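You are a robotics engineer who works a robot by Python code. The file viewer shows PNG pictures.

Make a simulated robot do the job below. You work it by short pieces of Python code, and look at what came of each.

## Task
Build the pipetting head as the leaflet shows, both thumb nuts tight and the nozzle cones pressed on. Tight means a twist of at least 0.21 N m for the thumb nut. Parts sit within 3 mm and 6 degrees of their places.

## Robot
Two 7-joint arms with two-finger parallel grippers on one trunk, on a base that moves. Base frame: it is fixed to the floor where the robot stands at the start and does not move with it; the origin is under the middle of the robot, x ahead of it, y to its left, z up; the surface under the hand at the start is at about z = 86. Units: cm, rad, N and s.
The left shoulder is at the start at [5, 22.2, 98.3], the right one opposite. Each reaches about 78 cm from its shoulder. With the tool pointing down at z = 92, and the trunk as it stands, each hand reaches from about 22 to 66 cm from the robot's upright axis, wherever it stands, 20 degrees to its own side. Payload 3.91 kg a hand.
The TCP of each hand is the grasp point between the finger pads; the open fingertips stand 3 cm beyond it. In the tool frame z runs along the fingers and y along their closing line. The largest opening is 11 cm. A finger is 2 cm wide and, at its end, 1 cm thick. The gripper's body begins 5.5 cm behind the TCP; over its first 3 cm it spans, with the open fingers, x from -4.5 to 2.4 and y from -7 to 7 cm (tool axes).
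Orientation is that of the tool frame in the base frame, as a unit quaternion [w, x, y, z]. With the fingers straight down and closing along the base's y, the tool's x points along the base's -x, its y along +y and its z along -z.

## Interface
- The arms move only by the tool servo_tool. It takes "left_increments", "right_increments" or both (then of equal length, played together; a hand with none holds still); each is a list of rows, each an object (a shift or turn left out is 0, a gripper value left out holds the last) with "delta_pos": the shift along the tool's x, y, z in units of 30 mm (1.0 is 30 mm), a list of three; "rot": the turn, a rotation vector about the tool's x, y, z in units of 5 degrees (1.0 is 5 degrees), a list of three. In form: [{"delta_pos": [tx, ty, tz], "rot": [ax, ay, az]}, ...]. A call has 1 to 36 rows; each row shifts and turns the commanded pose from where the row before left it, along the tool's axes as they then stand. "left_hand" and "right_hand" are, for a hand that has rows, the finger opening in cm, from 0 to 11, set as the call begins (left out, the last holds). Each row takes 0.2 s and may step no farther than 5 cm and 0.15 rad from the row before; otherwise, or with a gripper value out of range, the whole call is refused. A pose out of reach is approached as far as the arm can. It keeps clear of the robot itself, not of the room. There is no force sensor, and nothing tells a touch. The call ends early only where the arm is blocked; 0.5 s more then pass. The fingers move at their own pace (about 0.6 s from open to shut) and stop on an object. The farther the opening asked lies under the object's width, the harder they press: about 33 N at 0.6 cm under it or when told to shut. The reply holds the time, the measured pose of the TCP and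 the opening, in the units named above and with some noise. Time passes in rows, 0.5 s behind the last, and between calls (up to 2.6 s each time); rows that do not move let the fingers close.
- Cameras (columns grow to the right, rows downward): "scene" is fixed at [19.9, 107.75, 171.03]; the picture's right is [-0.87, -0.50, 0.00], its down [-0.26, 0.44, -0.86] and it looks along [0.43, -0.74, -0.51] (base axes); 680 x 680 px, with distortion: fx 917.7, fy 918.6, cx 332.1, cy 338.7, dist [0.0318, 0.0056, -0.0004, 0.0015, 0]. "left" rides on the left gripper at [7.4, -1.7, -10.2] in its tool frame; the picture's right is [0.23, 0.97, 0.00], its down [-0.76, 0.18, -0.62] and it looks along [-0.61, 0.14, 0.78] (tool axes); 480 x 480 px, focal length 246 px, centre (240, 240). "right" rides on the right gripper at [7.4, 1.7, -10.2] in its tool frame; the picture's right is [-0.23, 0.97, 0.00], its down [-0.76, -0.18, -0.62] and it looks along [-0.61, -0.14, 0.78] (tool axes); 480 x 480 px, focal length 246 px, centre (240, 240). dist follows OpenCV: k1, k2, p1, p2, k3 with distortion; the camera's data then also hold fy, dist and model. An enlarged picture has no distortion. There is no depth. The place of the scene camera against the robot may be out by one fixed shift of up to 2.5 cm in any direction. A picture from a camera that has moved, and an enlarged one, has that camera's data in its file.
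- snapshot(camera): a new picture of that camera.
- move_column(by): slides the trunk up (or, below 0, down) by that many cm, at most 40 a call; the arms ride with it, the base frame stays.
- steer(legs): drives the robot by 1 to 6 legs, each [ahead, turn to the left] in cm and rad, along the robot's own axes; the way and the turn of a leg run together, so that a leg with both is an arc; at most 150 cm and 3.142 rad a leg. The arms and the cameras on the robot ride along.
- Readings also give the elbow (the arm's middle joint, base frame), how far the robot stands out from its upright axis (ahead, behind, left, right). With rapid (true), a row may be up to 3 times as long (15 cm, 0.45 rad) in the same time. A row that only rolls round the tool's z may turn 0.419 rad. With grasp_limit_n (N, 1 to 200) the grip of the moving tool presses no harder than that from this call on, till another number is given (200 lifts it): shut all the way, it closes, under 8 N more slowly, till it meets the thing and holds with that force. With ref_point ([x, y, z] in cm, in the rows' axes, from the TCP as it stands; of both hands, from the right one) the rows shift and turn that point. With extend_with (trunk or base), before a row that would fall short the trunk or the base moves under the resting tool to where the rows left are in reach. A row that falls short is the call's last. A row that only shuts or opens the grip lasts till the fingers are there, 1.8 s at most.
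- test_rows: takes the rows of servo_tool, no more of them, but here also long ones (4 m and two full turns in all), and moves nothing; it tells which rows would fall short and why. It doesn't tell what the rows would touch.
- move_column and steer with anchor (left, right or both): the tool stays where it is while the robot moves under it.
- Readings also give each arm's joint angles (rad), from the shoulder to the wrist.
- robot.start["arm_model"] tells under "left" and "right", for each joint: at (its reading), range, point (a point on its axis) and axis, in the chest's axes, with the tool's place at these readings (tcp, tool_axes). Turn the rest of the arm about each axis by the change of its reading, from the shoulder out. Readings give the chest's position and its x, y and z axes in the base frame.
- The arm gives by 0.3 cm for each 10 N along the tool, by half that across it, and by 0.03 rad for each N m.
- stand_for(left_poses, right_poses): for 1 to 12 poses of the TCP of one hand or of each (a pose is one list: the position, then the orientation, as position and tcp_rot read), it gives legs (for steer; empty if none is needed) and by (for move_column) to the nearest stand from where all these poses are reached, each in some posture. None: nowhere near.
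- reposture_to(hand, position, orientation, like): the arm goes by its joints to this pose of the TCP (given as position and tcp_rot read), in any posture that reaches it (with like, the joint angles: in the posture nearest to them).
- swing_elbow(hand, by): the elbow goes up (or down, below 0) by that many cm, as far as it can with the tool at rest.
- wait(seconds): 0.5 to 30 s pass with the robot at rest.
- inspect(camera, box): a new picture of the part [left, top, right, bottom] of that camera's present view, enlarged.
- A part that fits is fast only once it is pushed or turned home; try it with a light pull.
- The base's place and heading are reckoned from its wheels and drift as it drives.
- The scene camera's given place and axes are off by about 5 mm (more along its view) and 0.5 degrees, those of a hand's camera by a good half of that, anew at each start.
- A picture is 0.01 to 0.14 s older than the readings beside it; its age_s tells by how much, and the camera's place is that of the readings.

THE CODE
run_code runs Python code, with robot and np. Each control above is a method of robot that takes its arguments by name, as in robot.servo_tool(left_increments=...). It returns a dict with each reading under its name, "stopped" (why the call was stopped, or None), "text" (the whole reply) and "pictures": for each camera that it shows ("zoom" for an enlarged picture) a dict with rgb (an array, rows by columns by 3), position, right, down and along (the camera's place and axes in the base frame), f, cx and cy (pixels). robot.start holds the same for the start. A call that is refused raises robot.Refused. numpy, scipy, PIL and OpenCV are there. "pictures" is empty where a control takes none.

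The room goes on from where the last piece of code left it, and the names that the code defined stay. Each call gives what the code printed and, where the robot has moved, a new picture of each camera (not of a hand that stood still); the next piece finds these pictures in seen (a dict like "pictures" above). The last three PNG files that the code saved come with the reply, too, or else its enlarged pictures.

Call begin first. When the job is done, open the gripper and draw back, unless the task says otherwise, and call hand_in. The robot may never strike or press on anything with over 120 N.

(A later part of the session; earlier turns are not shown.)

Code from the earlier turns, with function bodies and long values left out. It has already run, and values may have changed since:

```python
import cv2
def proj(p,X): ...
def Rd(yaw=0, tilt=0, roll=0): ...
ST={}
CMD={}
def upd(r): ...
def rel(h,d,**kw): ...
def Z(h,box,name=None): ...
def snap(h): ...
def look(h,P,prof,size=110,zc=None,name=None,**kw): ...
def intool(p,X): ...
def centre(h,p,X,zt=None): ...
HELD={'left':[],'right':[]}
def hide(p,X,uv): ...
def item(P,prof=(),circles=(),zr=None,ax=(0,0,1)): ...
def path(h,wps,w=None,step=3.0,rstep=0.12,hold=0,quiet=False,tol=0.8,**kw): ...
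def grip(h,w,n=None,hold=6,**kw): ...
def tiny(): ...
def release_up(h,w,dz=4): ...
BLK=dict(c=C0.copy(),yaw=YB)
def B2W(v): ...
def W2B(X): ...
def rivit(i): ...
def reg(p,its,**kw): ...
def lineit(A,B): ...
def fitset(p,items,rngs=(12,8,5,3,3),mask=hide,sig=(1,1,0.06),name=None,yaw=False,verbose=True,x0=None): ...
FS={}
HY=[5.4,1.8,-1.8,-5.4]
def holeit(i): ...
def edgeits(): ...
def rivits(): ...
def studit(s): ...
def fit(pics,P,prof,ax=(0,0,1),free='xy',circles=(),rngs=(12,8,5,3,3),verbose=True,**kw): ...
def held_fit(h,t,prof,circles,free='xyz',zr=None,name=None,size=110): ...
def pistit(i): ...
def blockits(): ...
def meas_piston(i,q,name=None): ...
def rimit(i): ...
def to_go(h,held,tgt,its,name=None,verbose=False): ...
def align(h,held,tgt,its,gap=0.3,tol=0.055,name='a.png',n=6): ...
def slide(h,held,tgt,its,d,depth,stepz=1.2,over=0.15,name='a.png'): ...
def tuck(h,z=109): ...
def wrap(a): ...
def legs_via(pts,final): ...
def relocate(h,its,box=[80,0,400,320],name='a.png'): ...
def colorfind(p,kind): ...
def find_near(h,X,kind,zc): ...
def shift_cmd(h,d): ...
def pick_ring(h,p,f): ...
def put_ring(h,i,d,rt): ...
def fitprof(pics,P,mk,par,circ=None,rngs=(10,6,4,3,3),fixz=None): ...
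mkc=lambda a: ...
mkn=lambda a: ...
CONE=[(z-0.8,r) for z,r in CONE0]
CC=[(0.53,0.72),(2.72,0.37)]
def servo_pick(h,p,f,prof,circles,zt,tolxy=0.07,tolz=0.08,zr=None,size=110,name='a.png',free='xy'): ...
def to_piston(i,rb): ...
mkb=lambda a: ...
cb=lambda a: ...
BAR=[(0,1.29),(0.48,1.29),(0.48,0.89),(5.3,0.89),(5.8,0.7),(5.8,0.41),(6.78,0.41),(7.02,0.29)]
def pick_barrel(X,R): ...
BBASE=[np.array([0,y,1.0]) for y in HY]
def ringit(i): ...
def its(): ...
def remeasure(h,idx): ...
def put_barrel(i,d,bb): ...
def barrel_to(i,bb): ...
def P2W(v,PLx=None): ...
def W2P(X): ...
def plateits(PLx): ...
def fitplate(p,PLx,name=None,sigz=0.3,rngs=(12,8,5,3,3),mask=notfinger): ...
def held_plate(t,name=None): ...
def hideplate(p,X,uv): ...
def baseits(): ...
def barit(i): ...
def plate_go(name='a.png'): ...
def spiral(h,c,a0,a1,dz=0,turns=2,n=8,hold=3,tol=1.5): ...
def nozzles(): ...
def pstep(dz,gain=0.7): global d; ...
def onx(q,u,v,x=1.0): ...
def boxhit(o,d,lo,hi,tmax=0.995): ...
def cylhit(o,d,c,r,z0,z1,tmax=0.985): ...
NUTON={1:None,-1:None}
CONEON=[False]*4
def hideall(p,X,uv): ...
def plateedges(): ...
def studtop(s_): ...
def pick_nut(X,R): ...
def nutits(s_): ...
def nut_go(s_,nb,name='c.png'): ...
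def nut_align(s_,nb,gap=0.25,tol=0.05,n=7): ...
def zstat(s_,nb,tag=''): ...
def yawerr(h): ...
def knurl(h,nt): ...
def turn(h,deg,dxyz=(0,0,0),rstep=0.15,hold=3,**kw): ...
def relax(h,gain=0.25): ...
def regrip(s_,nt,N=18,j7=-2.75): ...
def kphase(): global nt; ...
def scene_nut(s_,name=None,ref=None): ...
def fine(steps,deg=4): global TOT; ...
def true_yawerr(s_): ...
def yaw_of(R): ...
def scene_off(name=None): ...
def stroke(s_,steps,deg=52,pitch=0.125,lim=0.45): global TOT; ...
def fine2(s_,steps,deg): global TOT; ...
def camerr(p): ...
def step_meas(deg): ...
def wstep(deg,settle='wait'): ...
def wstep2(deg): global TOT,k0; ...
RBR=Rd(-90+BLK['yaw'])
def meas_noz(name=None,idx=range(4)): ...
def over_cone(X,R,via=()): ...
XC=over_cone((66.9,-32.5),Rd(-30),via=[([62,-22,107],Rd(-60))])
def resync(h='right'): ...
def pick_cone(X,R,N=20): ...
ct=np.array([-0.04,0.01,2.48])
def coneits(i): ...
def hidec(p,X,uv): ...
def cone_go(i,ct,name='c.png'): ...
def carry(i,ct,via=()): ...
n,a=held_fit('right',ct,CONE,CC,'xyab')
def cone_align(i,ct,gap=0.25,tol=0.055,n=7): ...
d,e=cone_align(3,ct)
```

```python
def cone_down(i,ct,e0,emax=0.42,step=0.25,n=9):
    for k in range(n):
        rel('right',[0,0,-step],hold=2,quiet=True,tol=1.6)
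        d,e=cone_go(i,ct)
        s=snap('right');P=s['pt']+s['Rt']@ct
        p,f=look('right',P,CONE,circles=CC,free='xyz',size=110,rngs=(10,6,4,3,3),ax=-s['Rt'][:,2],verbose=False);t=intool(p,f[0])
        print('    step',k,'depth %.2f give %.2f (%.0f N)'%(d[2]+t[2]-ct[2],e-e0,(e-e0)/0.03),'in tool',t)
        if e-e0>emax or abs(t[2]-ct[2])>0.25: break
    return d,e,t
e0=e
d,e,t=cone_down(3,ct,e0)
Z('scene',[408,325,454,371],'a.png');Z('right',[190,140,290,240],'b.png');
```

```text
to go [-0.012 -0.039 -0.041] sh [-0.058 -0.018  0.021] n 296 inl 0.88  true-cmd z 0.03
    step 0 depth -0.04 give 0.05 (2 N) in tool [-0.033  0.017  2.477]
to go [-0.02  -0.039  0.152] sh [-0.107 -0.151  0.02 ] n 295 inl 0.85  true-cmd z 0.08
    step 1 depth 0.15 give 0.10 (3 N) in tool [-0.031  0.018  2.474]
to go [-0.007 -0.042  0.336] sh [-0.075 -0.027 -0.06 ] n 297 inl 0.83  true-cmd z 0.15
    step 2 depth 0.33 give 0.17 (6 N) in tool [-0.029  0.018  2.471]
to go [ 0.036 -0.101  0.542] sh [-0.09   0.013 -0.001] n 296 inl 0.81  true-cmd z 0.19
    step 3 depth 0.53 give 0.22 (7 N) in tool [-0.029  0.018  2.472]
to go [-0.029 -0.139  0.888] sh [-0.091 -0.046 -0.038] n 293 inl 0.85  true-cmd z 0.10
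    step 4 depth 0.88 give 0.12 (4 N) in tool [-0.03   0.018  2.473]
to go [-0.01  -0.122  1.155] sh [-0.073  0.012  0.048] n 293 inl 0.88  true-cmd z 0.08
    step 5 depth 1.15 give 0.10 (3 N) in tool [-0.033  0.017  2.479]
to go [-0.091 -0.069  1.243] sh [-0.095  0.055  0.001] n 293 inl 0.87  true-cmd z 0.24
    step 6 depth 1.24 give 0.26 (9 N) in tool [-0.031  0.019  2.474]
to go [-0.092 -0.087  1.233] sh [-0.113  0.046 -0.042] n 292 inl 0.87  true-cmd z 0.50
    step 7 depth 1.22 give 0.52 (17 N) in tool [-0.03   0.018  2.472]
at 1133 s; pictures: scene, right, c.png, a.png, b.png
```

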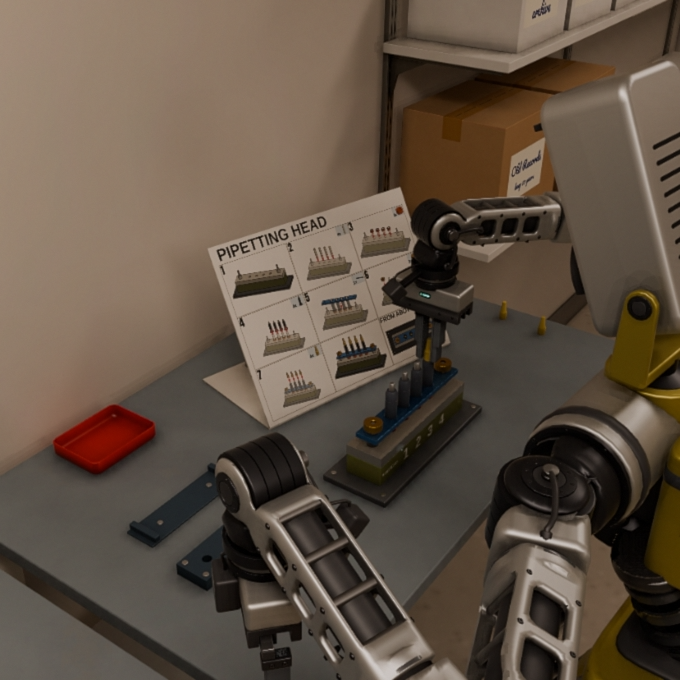

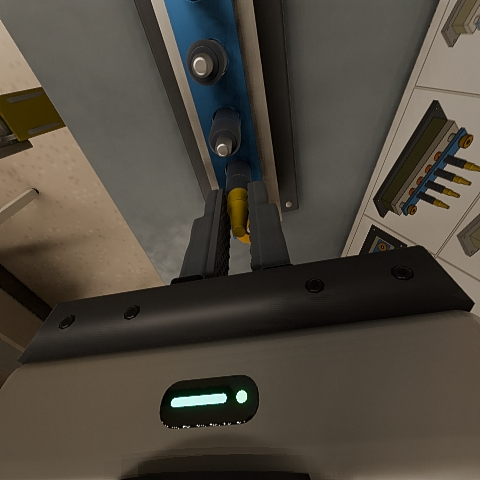

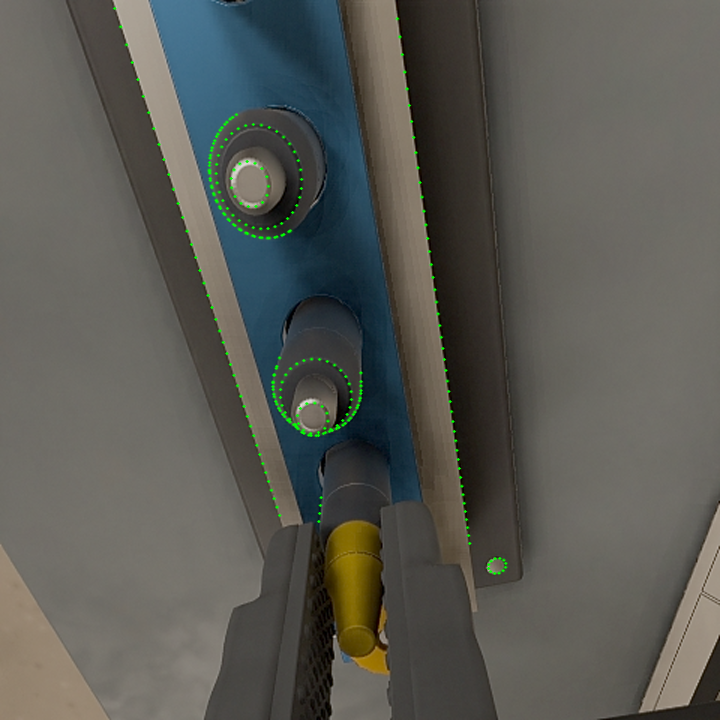

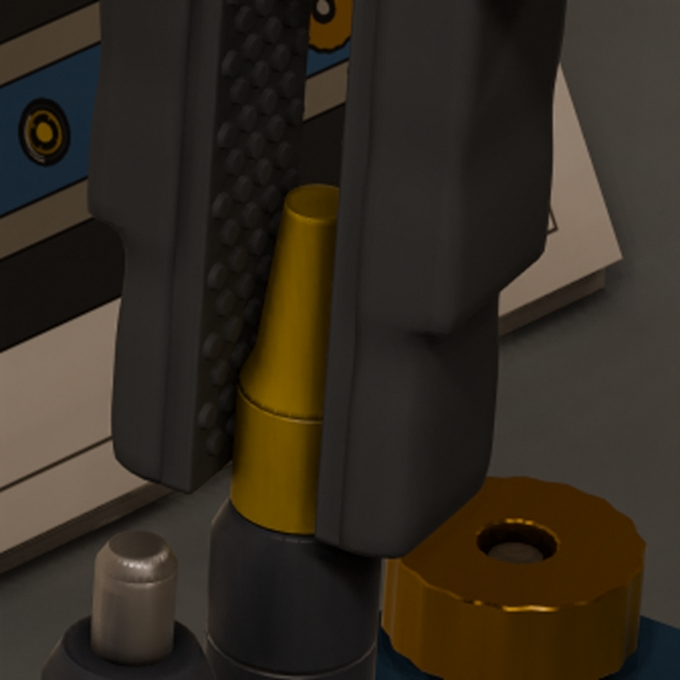

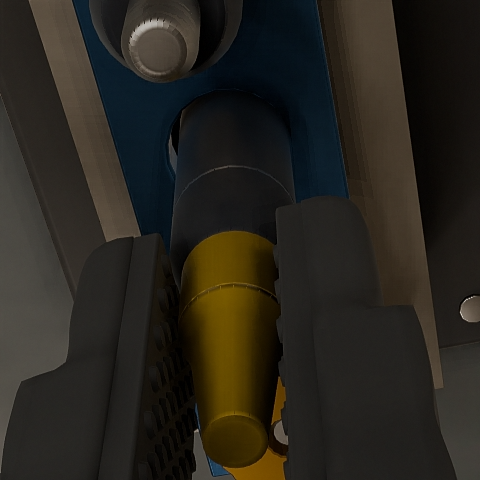

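```python
def cstat(i,ct,e0,tag=''):
    d,e=cone_go(i,ct)
    s=snap('right');P=s['pt']+s['Rt']@ct
    p,f=look('right',P,CONE,circles=CC,free='xyz',size=110,rngs=(10,6,4,3,3),ax=-s['Rt'][:,2],verbose=False);t=intool(p,f[0])
    print('   ',tag,'depth %.2f give %.2f (%.0f N)'%(d[2]+t[2]-ct[2],e-e0,(e-e0)/0.03),'in tool',t);return d,e,t
e0=0.04
rel('right',[-0.07,-0.06,-0.25],hold=3,quiet=True,tol=1.6);d,e,t=cstat(3,ct,e0,'press')
rel('right',[0,0,e-e0],hold=2,quiet=True,tol=1.6);d,e,t=cstat(3,ct,e0,'neutral')
for k in range(2):
    rel('right',[0,0,0.12],hold=2,quiet=True,tol=1.6);d,e,t=cstat(3,ct,e0,'pull')
Z('scene',[408,325,454,371],'a.png');
```

```text
to go [ 0.017 -0.055  1.253] sh [-0.111 -0.039 -0.021] n 293 inl 0.86  true-cmd z 0.73
    press depth 1.26 give 0.69 (23 N) in tool [-0.037  0.017  2.484]
to go [-0.006 -0.047  1.21 ] sh [-0.032 -0.035 -0.08 ] n 294 inl 0.83  true-cmd z 0.08
    neutral depth 1.21 give 0.04 (1 N) in tool [-0.037  0.017  2.484]
to go [ 0.022 -0.017  1.22 ] sh [-0.037 -0.039 -0.074] n 294 inl 0.85  true-cmd z -0.05
    pull depth 1.22 give -0.09 (-3 N) in tool [-0.036  0.018  2.482]
to go [ 0.12  -0.046  0.813] sh [-0.176 -0.071 -0.034] n 297 inl 0.85  true-cmd z 0.24
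    pull depth 0.81 give 0.20 (7 N) in tool [-0.03   0.017  2.473]
at 1136 s; pictures: scene, right, c.png, a.png
```

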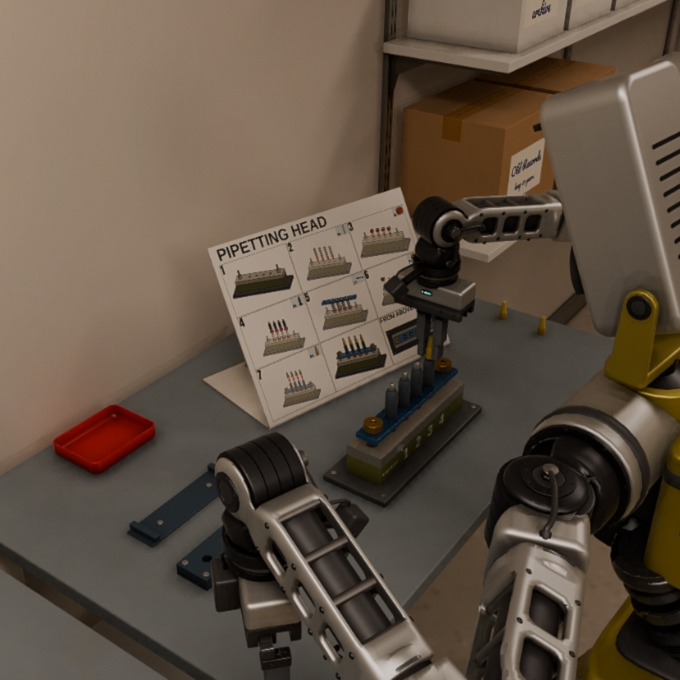

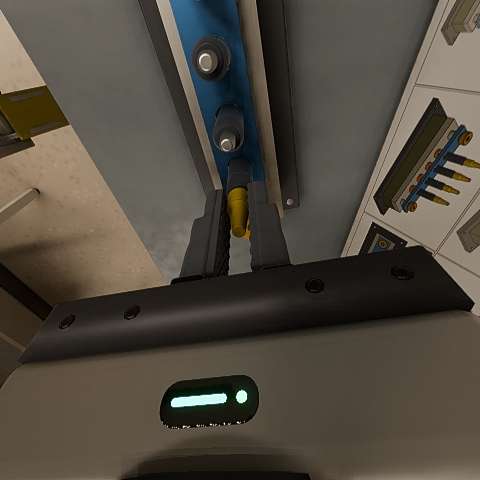

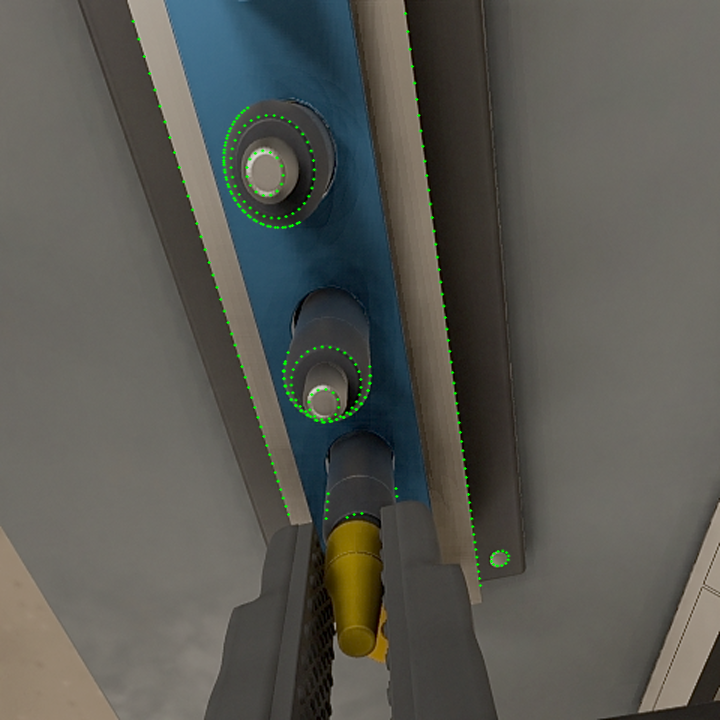

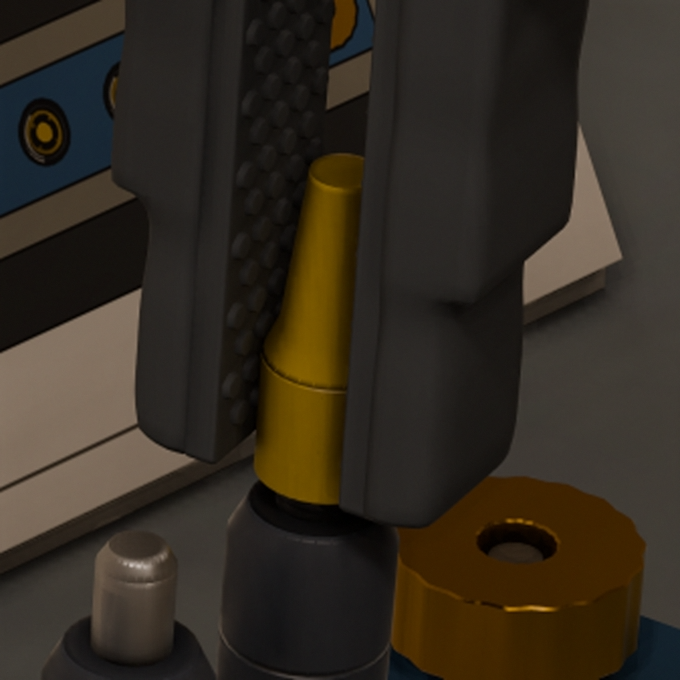

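```python
rel('right',[0.08,-0.03,-0.45],hold=2,quiet=True,tol=1.6,step=0.25);d,e,t=cstat(3,ct,0.1,'down')
for k in range(4):
    rel('right',[0,0,-0.2],hold=2,quiet=True,tol=1.6);d,e,t=cstat(3,ct,0.1,'press')
    if e-0.1>0.7: break
rel('right',[0,0,e-0.1],hold=2,quiet=True,tol=1.6);d,e,t=cstat(3,ct,0.1,'neutral')
rel('right',[0,0,0.12],hold=3,quiet=True,tol=1.6);d,e,t=cstat(3,ct,0.1,'pull')
grip('right',2.4,hold=4,quiet=True,tol=1.6);d2,e2=cone_go(3,ct);print('spring-back up %.2f cm'%(e2-e))
Z('scene',[408,325,454,371],'a.png');
```

```text
to go [0.078 0.002 1.232] sh [-0.047 -0.075 -0.097] n 296 inl 0.84  true-cmd z 0.27
    down depth 1.24 give 0.17 (6 N) in tool [-0.041  0.013  2.491]
to go [ 0.008 -0.049  1.267] sh [-0.007  0.032 -0.025] n 295 inl 0.87  true-cmd z 0.44
    press depth 1.27 give 0.34 (11 N) in tool [-0.039  0.013  2.488]
to go [-0.031 -0.016  1.284] sh [-0.     0.029 -0.018] n 291 inl 0.85  true-cmd z 0.62
    press depth 1.29 give 0.52 (17 N) in tool [-0.036  0.014  2.482]
to go [ 0.022 -0.026  1.276] sh [-0.034  0.003 -0.046] n 295 inl 0.86  true-cmd z 0.83
    press depth 1.28 give 0.73 (24 N) in tool [-0.035  0.016  2.48 ]
to go [-0.016  0.081  1.239] sh [-0.085 -0.022 -0.028] n 298 inl 0.88  true-cmd z 0.14
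    neutral depth 1.25 give 0.04 (1 N) in tool [-0.039  0.015  2.486]
to go [-0.022  0.091  1.132] sh [-0.034 -0.052 -0.009] n 297 inl 0.85  true-cmd z 0.12
    pull depth 1.12 give 0.02 (1 N) in tool [-0.029  0.018  2.472]
to go [-0.047  0.105  1.127] sh [-0.038 -0.053  0.001] n 293 inl 0.87  true-cmd z 0.13
spring-back up 0.00 cm
at 1142 s; pictures: scene, right, c.png, a.png
```

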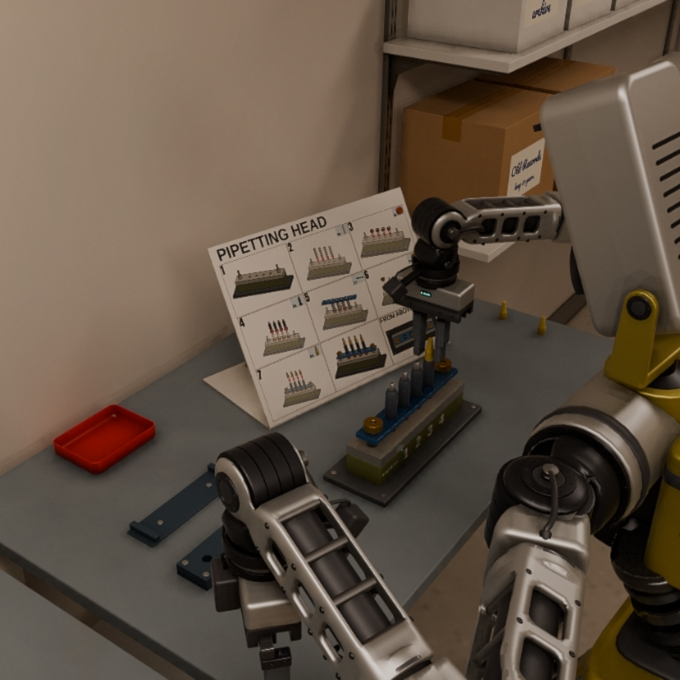

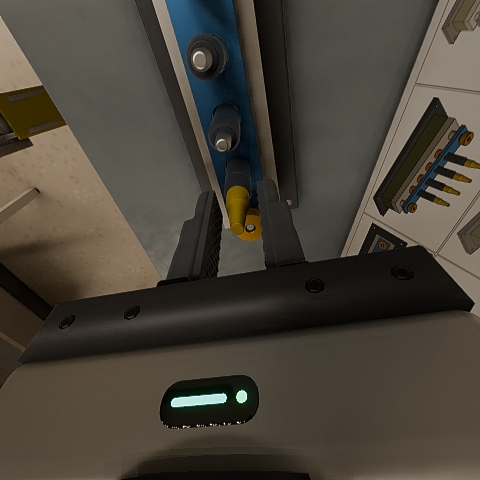

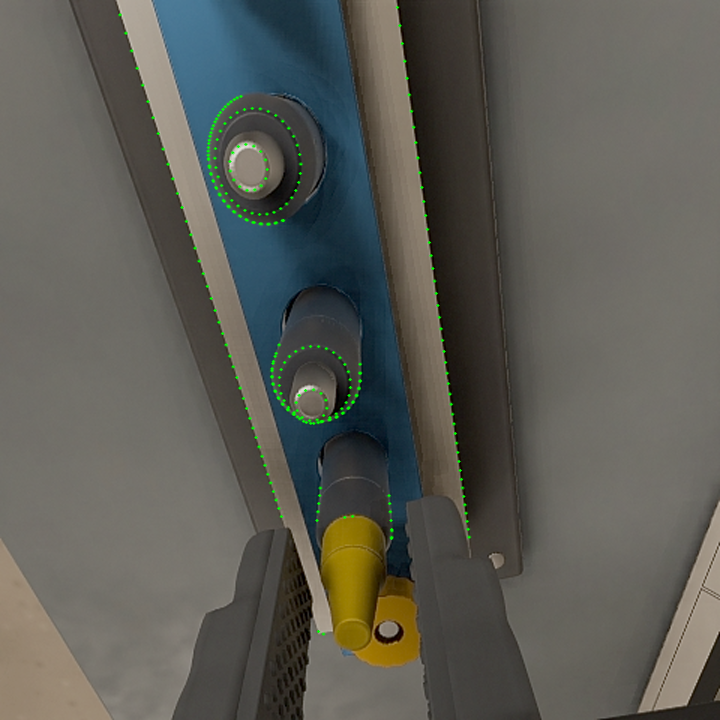

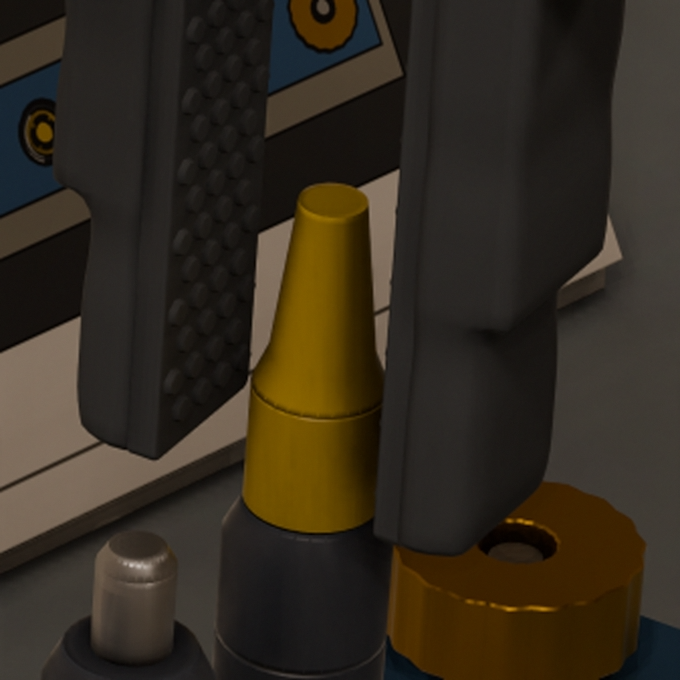

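```python
SB=[408,335,454,381]
def gray(p): return cv2.GaussianBlur(p['rgb'].astype(np.float32).sum(2),(0,0),1.5)
ref=Z('scene',SB,'a.png');G0=gray(ref)
def tshift(G0,G,box,rg=(35,70)):
    x0,y0,x1,y1=box;T=G0[y0:y1,x0:x1]
    X0,Y0=max(0,x0-rg[0]),max(0,y0-rg[1]);S=G[Y0:y1+rg[1],X0:x1+rg[0]]
    f=lambda A: cv2.Sobel(A,cv2.CV_32F,0,1)*3+0*A
    g=lambda A: cv2.Sobel(A,cv2.CV_32F,1,0)
    m=cv2.matchTemplate(np.dstack([f(S),g(S)]),np.dstack([f(T),g(T)]),cv2.TM_CCORR_NORMED)
    y,x=np.unravel_index(m.argmax(),m.shape);return (X0+x-x0,Y0+y-y0,round(float(m.max()),2))
print(proj(ref,B2W([0,-5.4,7]))-proj(ref,B2W([0,-5.4,6])))
```

```text
[  5.416 -82.304]
at 1142 s; pictures: a.png
```

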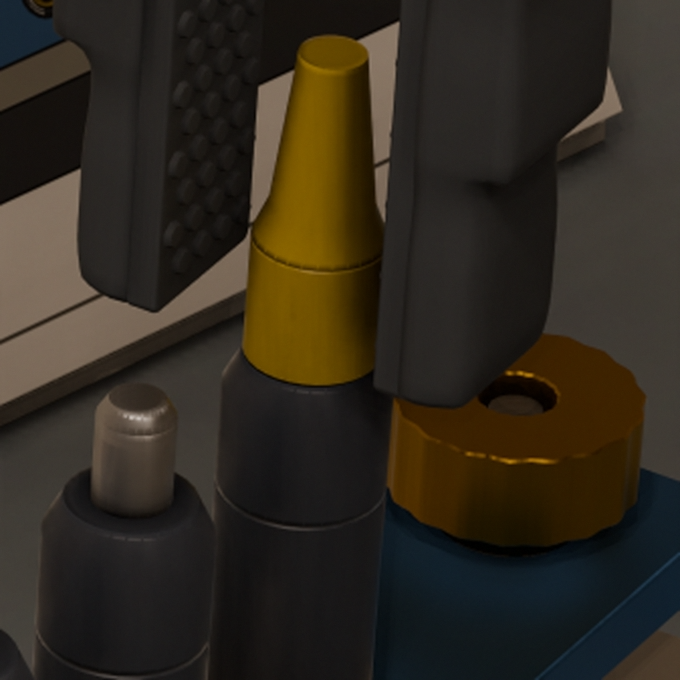

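```python
def track(tag,name=None):
    G=gray(Z('scene',SB,name));c=tshift(G0,G,(240,235,312,290));b=tshift(G0,G,(222,485,372,540))
    d,e=cone_go(3,ct,None)
    print('   >>',tag,'cone up %.2f barrel up %.2f gap %.2f'%(-c[1]/82.3,-b[1]/82.3,(b[1]-c[1])/82.3),'dx',c[0],b[0],'q',c[2],b[2],'hand depth %.2f e %.2f'%(d[2],e));return e
rel('right',[-0.04,0.08,-0.1],hold=2,quiet=True);track('open')
grip('right',0,20,quiet=True);track('gripped')
for k in range(3):
    rel('right',[0,0,-0.25],hold=2,quiet=True,tol=1.6);e=track('press')
rel('right',[0,0,e-0.12],hold=2,quiet=True,tol=1.6);track('neutral')
for k in range(5):
    rel('right',[0,0,0.1],hold=2,quiet=True,tol=1.6);track('pull %d'%k,'a.png')
```

```text
to go [0.003 0.014 1.231] sh [-0.033 -0.045  0.027] n 290 inl 0.90  true-cmd z 0.13
   >> open cone up 0.00 barrel up 0.00 gap 0.00 dx 1 0 q 0.66 1.0 hand depth 1.23 e 0.13
to go [0.006 0.005 1.217] sh [-0.029 -0.043  0.017] n 296 inl 0.86  true-cmd z 0.14
   >> gripped cone up 0.04 barrel up 0.02 gap 0.01 dx -2 1 q 0.68 0.99 hand depth 1.22 e 0.14
to go [ 0.002 -0.012  1.196] sh [-0.071 -0.022 -0.058] n 296 inl 0.85  true-cmd z 0.41
   >> press cone up 0.01 barrel up 0.01 gap 0.00 dx -2 0 q 0.67 0.98 hand depth 1.20 e 0.41
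to go [-0.006 -0.023  1.194] sh [-0.074 -0.026 -0.06 ] n 297 inl 0.82  true-cmd z 0.66
   >> press cone up 0.00 barrel up 0.00 gap 0.00 dx -3 -1 q 0.67 0.99 hand depth 1.19 e 0.66
to go [-0.008 -0.125  1.253] sh [-0.139  0.03   0.001] n 290 inl 0.87  true-cmd z 0.85
   >> press cone up -0.07 barrel up -0.05 gap -0.02 dx -7 -5 q 0.68 0.95 hand depth 1.25 e 0.85
to go [-0.026 -0.018  1.21 ] sh [-0.123  0.01  -0.039] n 293 inl 0.87  true-cmd z 0.16
   >> neutral cone up 0.04 barrel up 0.04 gap 0.00 dx -6 -2 q 0.69 0.99 hand depth 1.21 e 0.16
to go [-0.    -0.068  1.217] sh [-0.005  0.037 -0.065] n 293 inl 0.86  true-cmd z 0.06
   >> pull 0 cone up 0.00 barrel up 0.00 gap 0.00 dx -6 -2 q 0.7 0.98 hand depth 1.22 e 0.06
to go [ 0.06  -0.034  1.208] sh [ 0.006 -0.111 -0.034] n 297 inl 0.83  true-cmd z -0.03
   >> pull 1 cone up 0.01 barrel up 0.00 gap 0.01 dx 1 6 q 0.7 0.97 hand depth 1.21 e -0.03
to go [-0.001 -0.038  0.95 ] sh [-0.074  0.013 -0.12 ] n 296 inl 0.82  true-cmd z 0.12
   >> pull 2 cone up 0.28 barrel up 0.00 gap 0.28 dx -2 3 q 0.7 0.99 hand depth 0.95 e 0.12
to go [ 0.015 -0.036  0.969] sh [ 0.01  -0.023  0.089] n 295 inl 0.85  true-cmd z 0.00
   >> pull 3 cone up 0.29 barrel up 0.00 gap 0.29 dx -2 4 q 0.69 0.99 hand depth 0.97 e 0.00
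to go [-0.044  0.034  0.853] sh [-0.109  0.065  0.019] n 297 inl 0.86  true-cmd z 0.02
   >> pull 4 cone up 0.44 barrel up 0.04 gap 0.40 dx -2 1 q 0.7 0.97 hand depth 0.85 e 0.02
at 1153 s; pictures: scene, right, a.png
```

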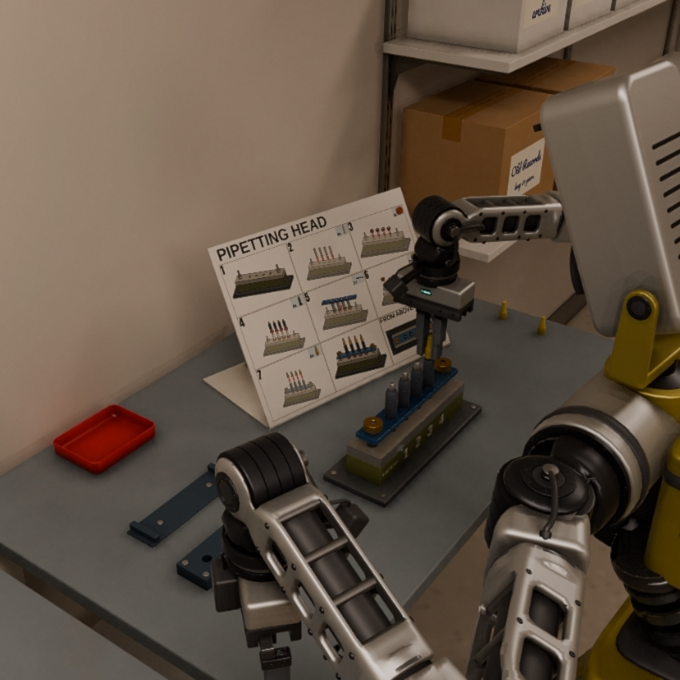

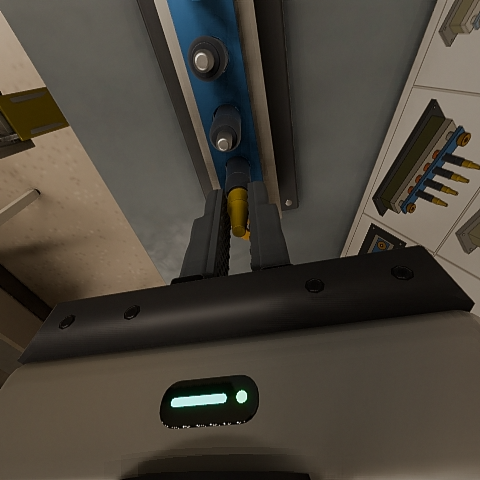

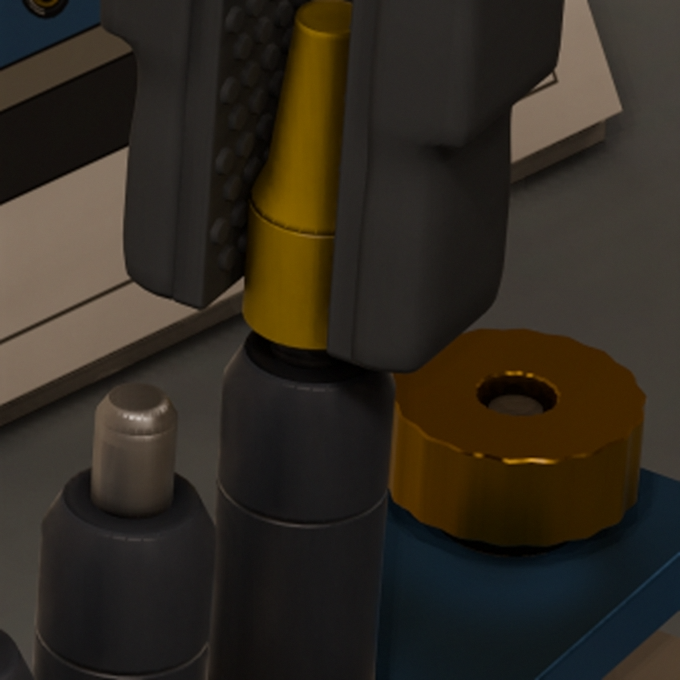

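```python
grip('right',2.4,hold=5,quiet=True);track('released','a.png')
upd(robot.wait(seconds=2));track('2 s later')
Z('right',[190,140,290,240],'b.png');
```

```text
to go [-0.05   0.041  0.824] sh [-0.114  0.068 -0.01 ] n 293 inl 0.82  true-cmd z 0.05
   >> released cone up -0.04 barrel up -0.01 gap -0.02 dx 3 3 q 0.74 0.96 hand depth 0.82 e 0.05
to go [-0.05   0.041  0.827] sh [-0.114  0.068 -0.007] n 293 inl 0.82  true-cmd z 0.05
   >> 2 s later cone up -0.04 barrel up -0.01 gap -0.02 dx 3 3 q 0.74 0.96 hand depth 0.83 e 0.05
at 1156 s; pictures: scene, right, a.png, b.png
```

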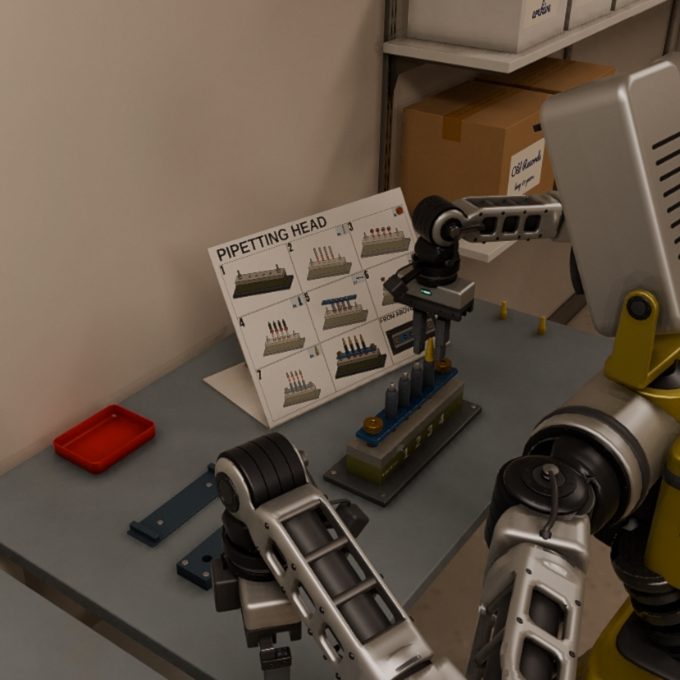

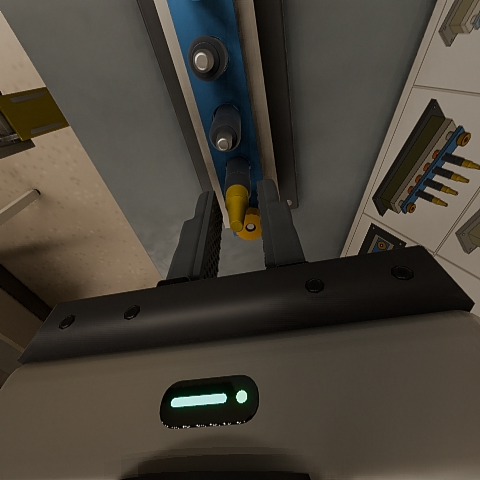

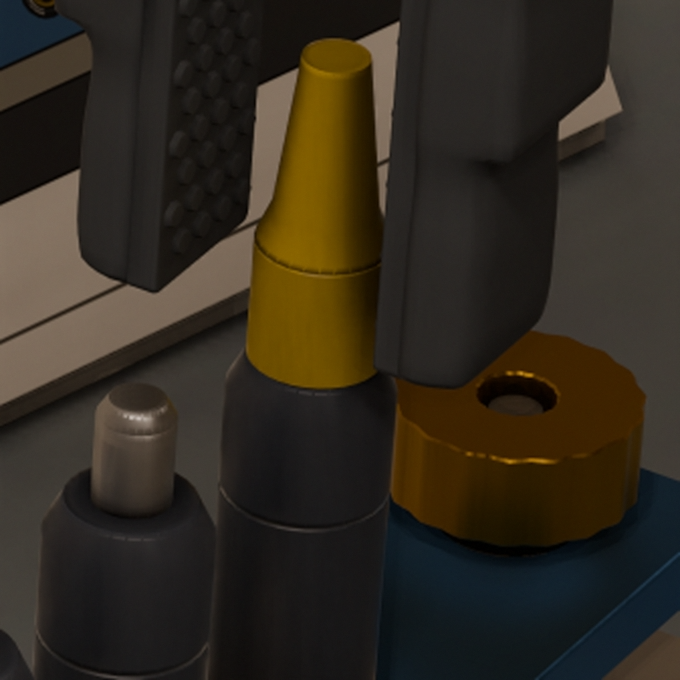

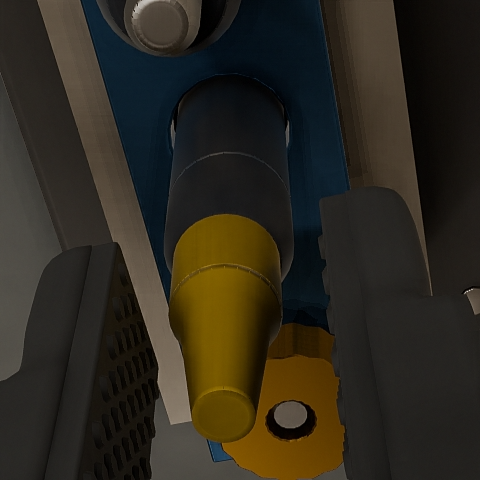

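```python
def centre_on_cone(zt=2.48):
    global ct
    for k in range(4):
        s=snap('right');P=s['pt']+s['Rt']@ct_guess[0]
        p,f=look('right',P,CONE,circles=CC,free='xyz',size=110,rngs=(24,16,10,6,4,3,3),ax=-s['Rt'][:,2],verbose=False);t,d=centre('right',p,f[0],zt);print('  cone in tool',t)
        ct_guess[0]=t
        if np.linalg.norm(t[:2])<0.07 and abs(t[2]-zt)<0.1 or k==3: break
        rel('right',d*0.85,hold=3,quiet=True);ct_guess[0]=np.array([0,0,zt])
    return t
ct_guess=[np.array([0,0,2.88])]
t=centre_on_cone()
grip('right',0,1,hold=12);track('pinched 1 N')
rel('right',[0,0,0.5],hold=2,quiet=True,step=0.17);track('lifted, unpressed','a.png')
grip('right',2.4,200,hold=4,quiet=True);track('released')
rel('right',[0,0,-0.5],hold=2,quiet=True);
```

```text
cone in tool [ 0.01  -0.101  2.924]
  cone in tool [0.008 0.088 2.514]
  cone in tool [0.003 0.082 2.532]
  cone in tool [-0.064  0.002  2.53 ]
right t 1162.7 p [ 67.24  -5.76 102.29] err [-0.162 -0.074  0.107] roterr(deg) [ 0.16 -0.01  0.45] w 1.38 q [ 1.74  0.71 -1.52  1.84 -1.4   1.69 -0.52]
to go [ 0.058 -0.045  1.225] sh [-0.059  0.003 -0.023] n 294 inl 0.84  true-cmd z 0.10
   >> pinched 1 N cone up -0.01 barrel up 0.00 gap -0.01 dx 1 4 q 0.68 0.99 hand depth 1.23 e 0.10
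to go [ 0.056 -0.039  0.708] sh [-0.106  0.011  0.055] n 296 inl 0.83  true-cmd z 0.12
   >> lifted, unpressed cone up 0.50 barrel up 0.00 gap 0.50 dx 5 4 q 0.67 0.99 hand depth 0.71 e 0.12
to go [ 0.052 -0.045  0.691] sh [-0.105  0.016  0.043] n 295 inl 0.81  true-cmd z 0.13
   >> released cone up -0.04 barrel up -0.01 gap -0.02 dx 3 3 q 0.75 0.96 hand depth 0.69 e 0.13
at 1166 s; pictures: scene, right, a.png
```

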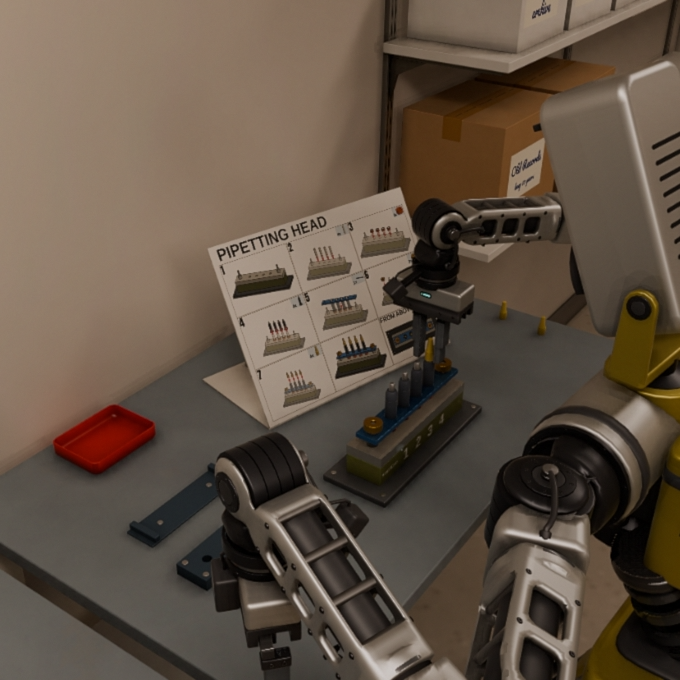

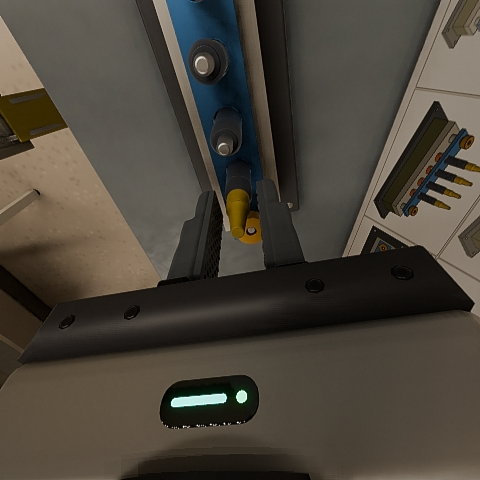

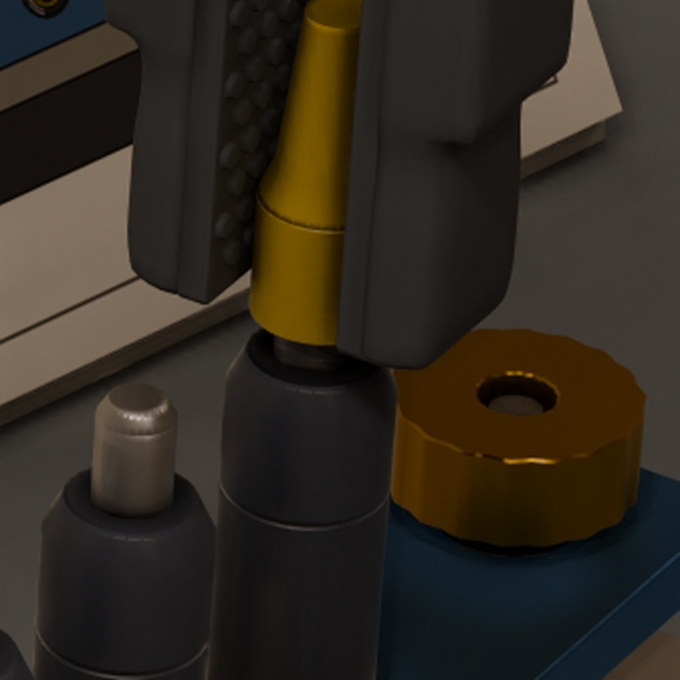

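```python
def press_test(F=25,N=20):
    e0=track('open')
    grip('right',0,N,quiet=True)
    rel('right',[0,0,-F*0.03],hold=4,quiet=True,tol=2,step=0.25);e=track('press')
    print('force %.0f N'%((e-e0)/0.03))
    rel('right',[0,0,F*0.03-0.25],hold=1,quiet=True,tol=2,step=0.25)
    grip('right',2.4,200,hold=4,quiet=True,tol=2)
    rel('right',[0,0,0.25],hold=2,quiet=True);track('open')
    grip('right',0,1,hold=12,quiet=True);track('pinched 1 N')
    rel('right',[0,0,0.5],hold=2,quiet=True,step=0.17);track('lifted after press','a.png')
    grip('right',2.4,200,hold=4,quiet=True);track('released')
    rel('right',[0,0,-0.5],hold=2,quiet=True)
press_test(25)
```

```text
to go [-0.029 -0.083  1.25 ] sh [-0.122 -0.003 -0.007] n 290 inl 0.88  true-cmd z 0.07
   >> open cone up -0.04 barrel up -0.01 gap -0.02 dx 3 3 q 0.74 0.96 hand depth 1.25 e 0.07
to go [-0.032 -0.065  1.271] sh [-0.096 -0.031 -0.069] n 291 inl 0.86  true-cmd z 0.80
   >> press cone up 0.00 barrel up -0.01 gap 0.01 dx -5 -1 q 0.69 0.97 hand depth 1.27 e 0.80
force 24 N
to go [-0.051 -0.029  1.2  ] sh [-0.046 -0.059 -0.099] n 291 inl 0.86  true-cmd z 0.12
   >> open cone up 0.00 barrel up 0.00 gap 0.00 dx 1 2 q 0.82 0.99 hand depth 1.20 e 0.12
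to go [-0.053 -0.035  1.199] sh [-0.057 -0.052 -0.09 ] n 293 inl 0.87  true-cmd z 0.12
   >> pinched 1 N cone up 0.05 barrel up 0.02 gap 0.02 dx -10 -4 q 0.67 0.97 hand depth 1.20 e 0.12
to go [-0.019 -0.01   0.825] sh [-0.015 -0.011 -0.011] n 294 inl 0.82  true-cmd z -0.00
   >> lifted after press cone up 0.04 barrel up 0.02 gap 0.01 dx -4 -1 q 0.53 0.95 hand depth 0.82 e -0.00
to go [-0.04  -0.027  0.684] sh [-0.047 -0.021 -0.048] n 289 inl 0.87  true-cmd z 0.14
   >> released cone up 0.01 barrel up 0.01 gap 0.00 dx -2 -1 q 0.8 0.98 hand depth 0.68 e 0.14
at 1179 s; pictures: scene, a.png
```

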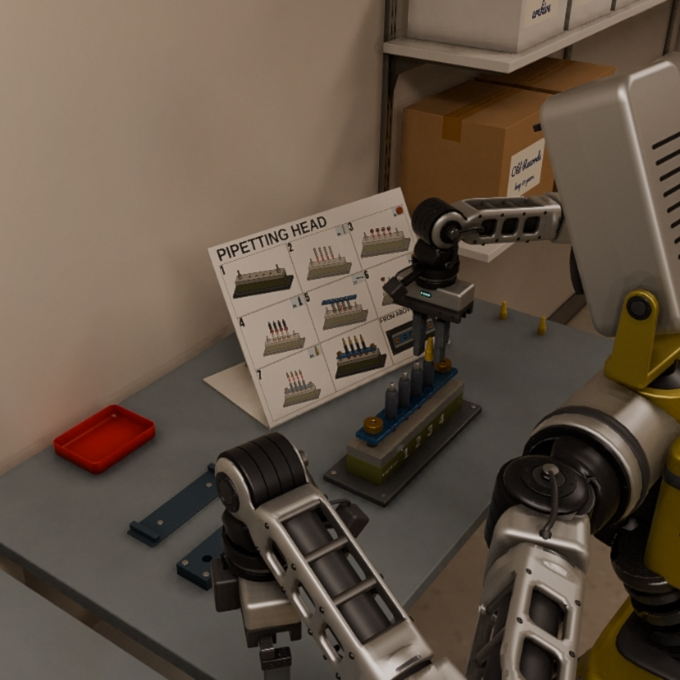

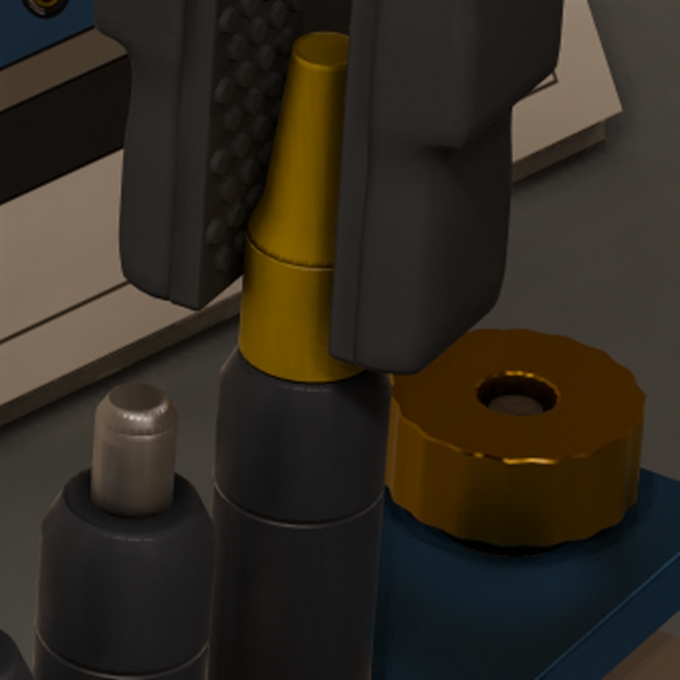

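```python
def final_press(i,F=26,N=20):
    d,e0=cone_go(i,ct,None)
    grip('right',0,N,quiet=True)
    rel('right',[0,0,-F*0.03],hold=4,quiet=True,tol=2,step=0.25);d,e=cone_go(i,ct,None)
    print('   pressed with %.0f N'%((e-e0)/0.03))
    rel('right',[0,0,F*0.03-0.3],hold=1,quiet=True,tol=2,step=0.25)
    grip('right',2.6,200,hold=4,quiet=True,tol=2)
    rel('right',[0,0,0.3],hold=2,quiet=True)
final_press(3);track('after final press')
HELD['right']=[];CONEON[3]=True
rel('right',[0,0,6.5],step=1.5,quiet=True);track('hand up','b.png')
XC=over_cone((59.6,-44.6),Rd(-60),via=[([63,-22,108.5],Rd(-75))]);print(XC)
```

```text
to go [-0.048 -0.035  1.128] sh [-0.053 -0.068 -0.041] n 290 inl 0.89  true-cmd z 0.20
to go [-0.065 -0.066  1.187] sh [-0.007  0.01  -0.014] n 289 inl 0.85  true-cmd z 0.92
   pressed with 24 N
to go [ 0.091 -0.097  1.326] sh [-0.014  0.069  0.074] n 297 inl 0.85  true-cmd z -0.00
   >> after final press cone up 0.00 barrel up 0.00 gap 0.00 dx -5 -5 q 0.55 0.99 hand depth 1.33 e -0.00
to go [-0.025  0.08  -5.214] sh [-0.032  0.009 -0.016] n 286 inl 0.79  true-cmd z 0.04
   >> hand up cone up 0.00 barrel up 0.00 gap 0.00 dx -5 -5 q 0.75 0.99 hand depth -5.21 e 0.04
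right t 1191.3 p [ 59.72 -44.65 105.93] err [ 0.12 -0.05 -0.07] roterr(deg) [0.31 0.08 0.16] w 3.64 q [ 1.82  1.25 -1.48  1.15 -1.63  1.9  -2.41]
colour [ 59.598 -44.621  87.65 ]
fit [ 59.624 -44.745  86.77 ] tilt deg [0. 0.] dr 0.000 n 166 inl 0.90 med 0.42
[ 59.624 -44.745  86.77 ]
at 1191 s; pictures: scene, right, b.png, a.png
```

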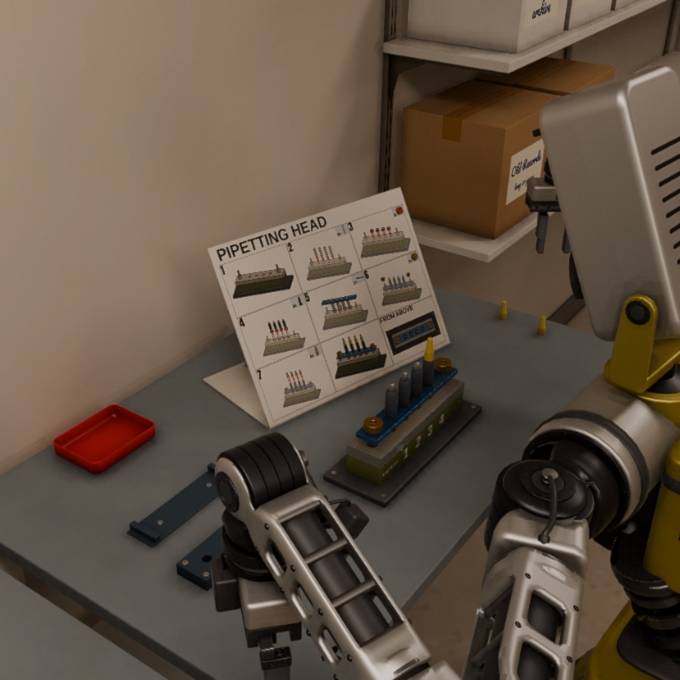

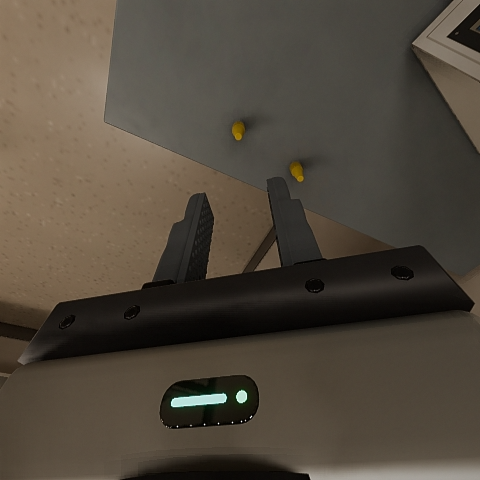

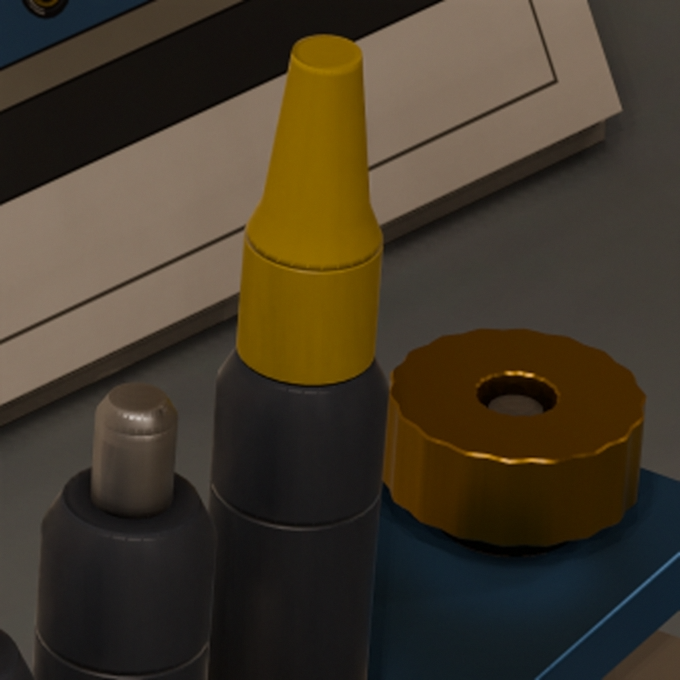

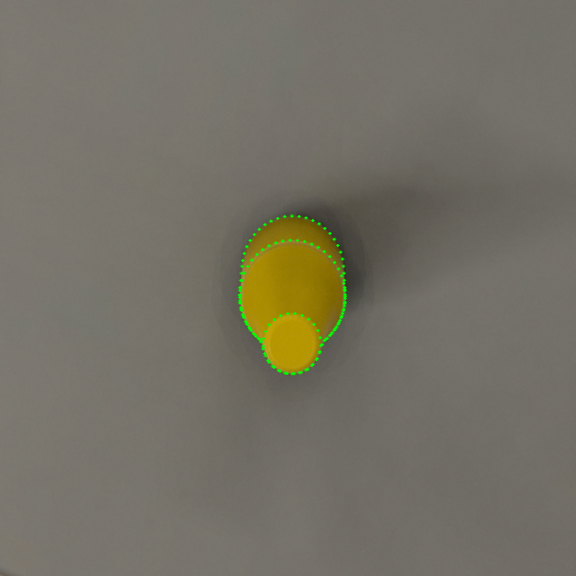

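```python
ct=pick_cone(XC,Rd(-60))
carry(2,ct,via=[([63,-22,108],Rd(-75))])
n,a=held_fit('right',ct,CONE,CC,'xyz',name='b.png');print(n);ct=(ct+n)/2
n,a=held_fit('right',ct,CONE,CC,'xyab');print(n,np.degrees(a))
d,e=cone_align(2,ct)
SBS={3:[408,335,454,381],2:[396,344,442,390],1:[383,354,429,400],0:[370,364,416,410]}
Z('scene',SBS[2],'a.png');
```

```text
right t 1193.4 p [ 59.62 -44.83  92.99] err [-0.004 -0.085 -0.08 ] roterr(deg) [0.31 0.08 0.16] w 3.64 q [ 1.52  1.32 -1.54  1.25 -1.57  1.55 -2.38]
fit [ 59.697 -44.733  86.77 ] tilt deg [0. 0.] dr 0.000 n 171 inl 0.72 med 0.39
[-0.039  0.1    6.187]
in tool [0.026 0.024 2.855]
in tool [ 0.086 -0.063  2.528]
in tool [-0.028  0.042  2.541]
right t 1199.1 p [ 59.55 -44.67  89.4 ] err [-0.102 -0.023  0.096] roterr(deg) [0.31 0.08 0.16] w 1.33 q [ 1.45  1.32 -1.56  1.24 -1.56  1.46 -2.38]
fit [ 59.766 -44.675  90.693] tilt deg [-0.05 -0.2 ] dr 0.000 n 117 inl 0.79 med 0.39
[-0.111  0.008  2.66 ]
right t 1205.9 p [ 67.66  -2.24 105.21] err [-0.241  0.029  0.324] roterr(deg) [-0.08  0.09  0.62] w 1.33 q [ 1.85  0.6  -1.55  1.78 -1.31  1.7  -0.46]
fit [ 67.692  -2.308 102.495] tilt deg [0.12 0.14] dr 0.000 n 116 inl 0.81 med 0.30
[-0.078  0.016  2.611]
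fit [ 67.685  -2.32  102.471] tilt deg [ 0.16 -0.01] dr 0.000 n 116 inl 0.84 med 0.29
[-0.09   0.011  2.635] [ -0.14    0.052 -57.296]
to go [ 0.151  0.067 -1.399] sh [-0.066  0.01   0.045] n 322 inl 0.87  true-cmd z -0.04
to go [ 0.008  0.019 -0.274] sh [-0.089  0.014  0.057] n 305 inl 0.88  true-cmd z -0.02
at 1207 s; pictures: scene, right, b.png, c.png, a.png
```

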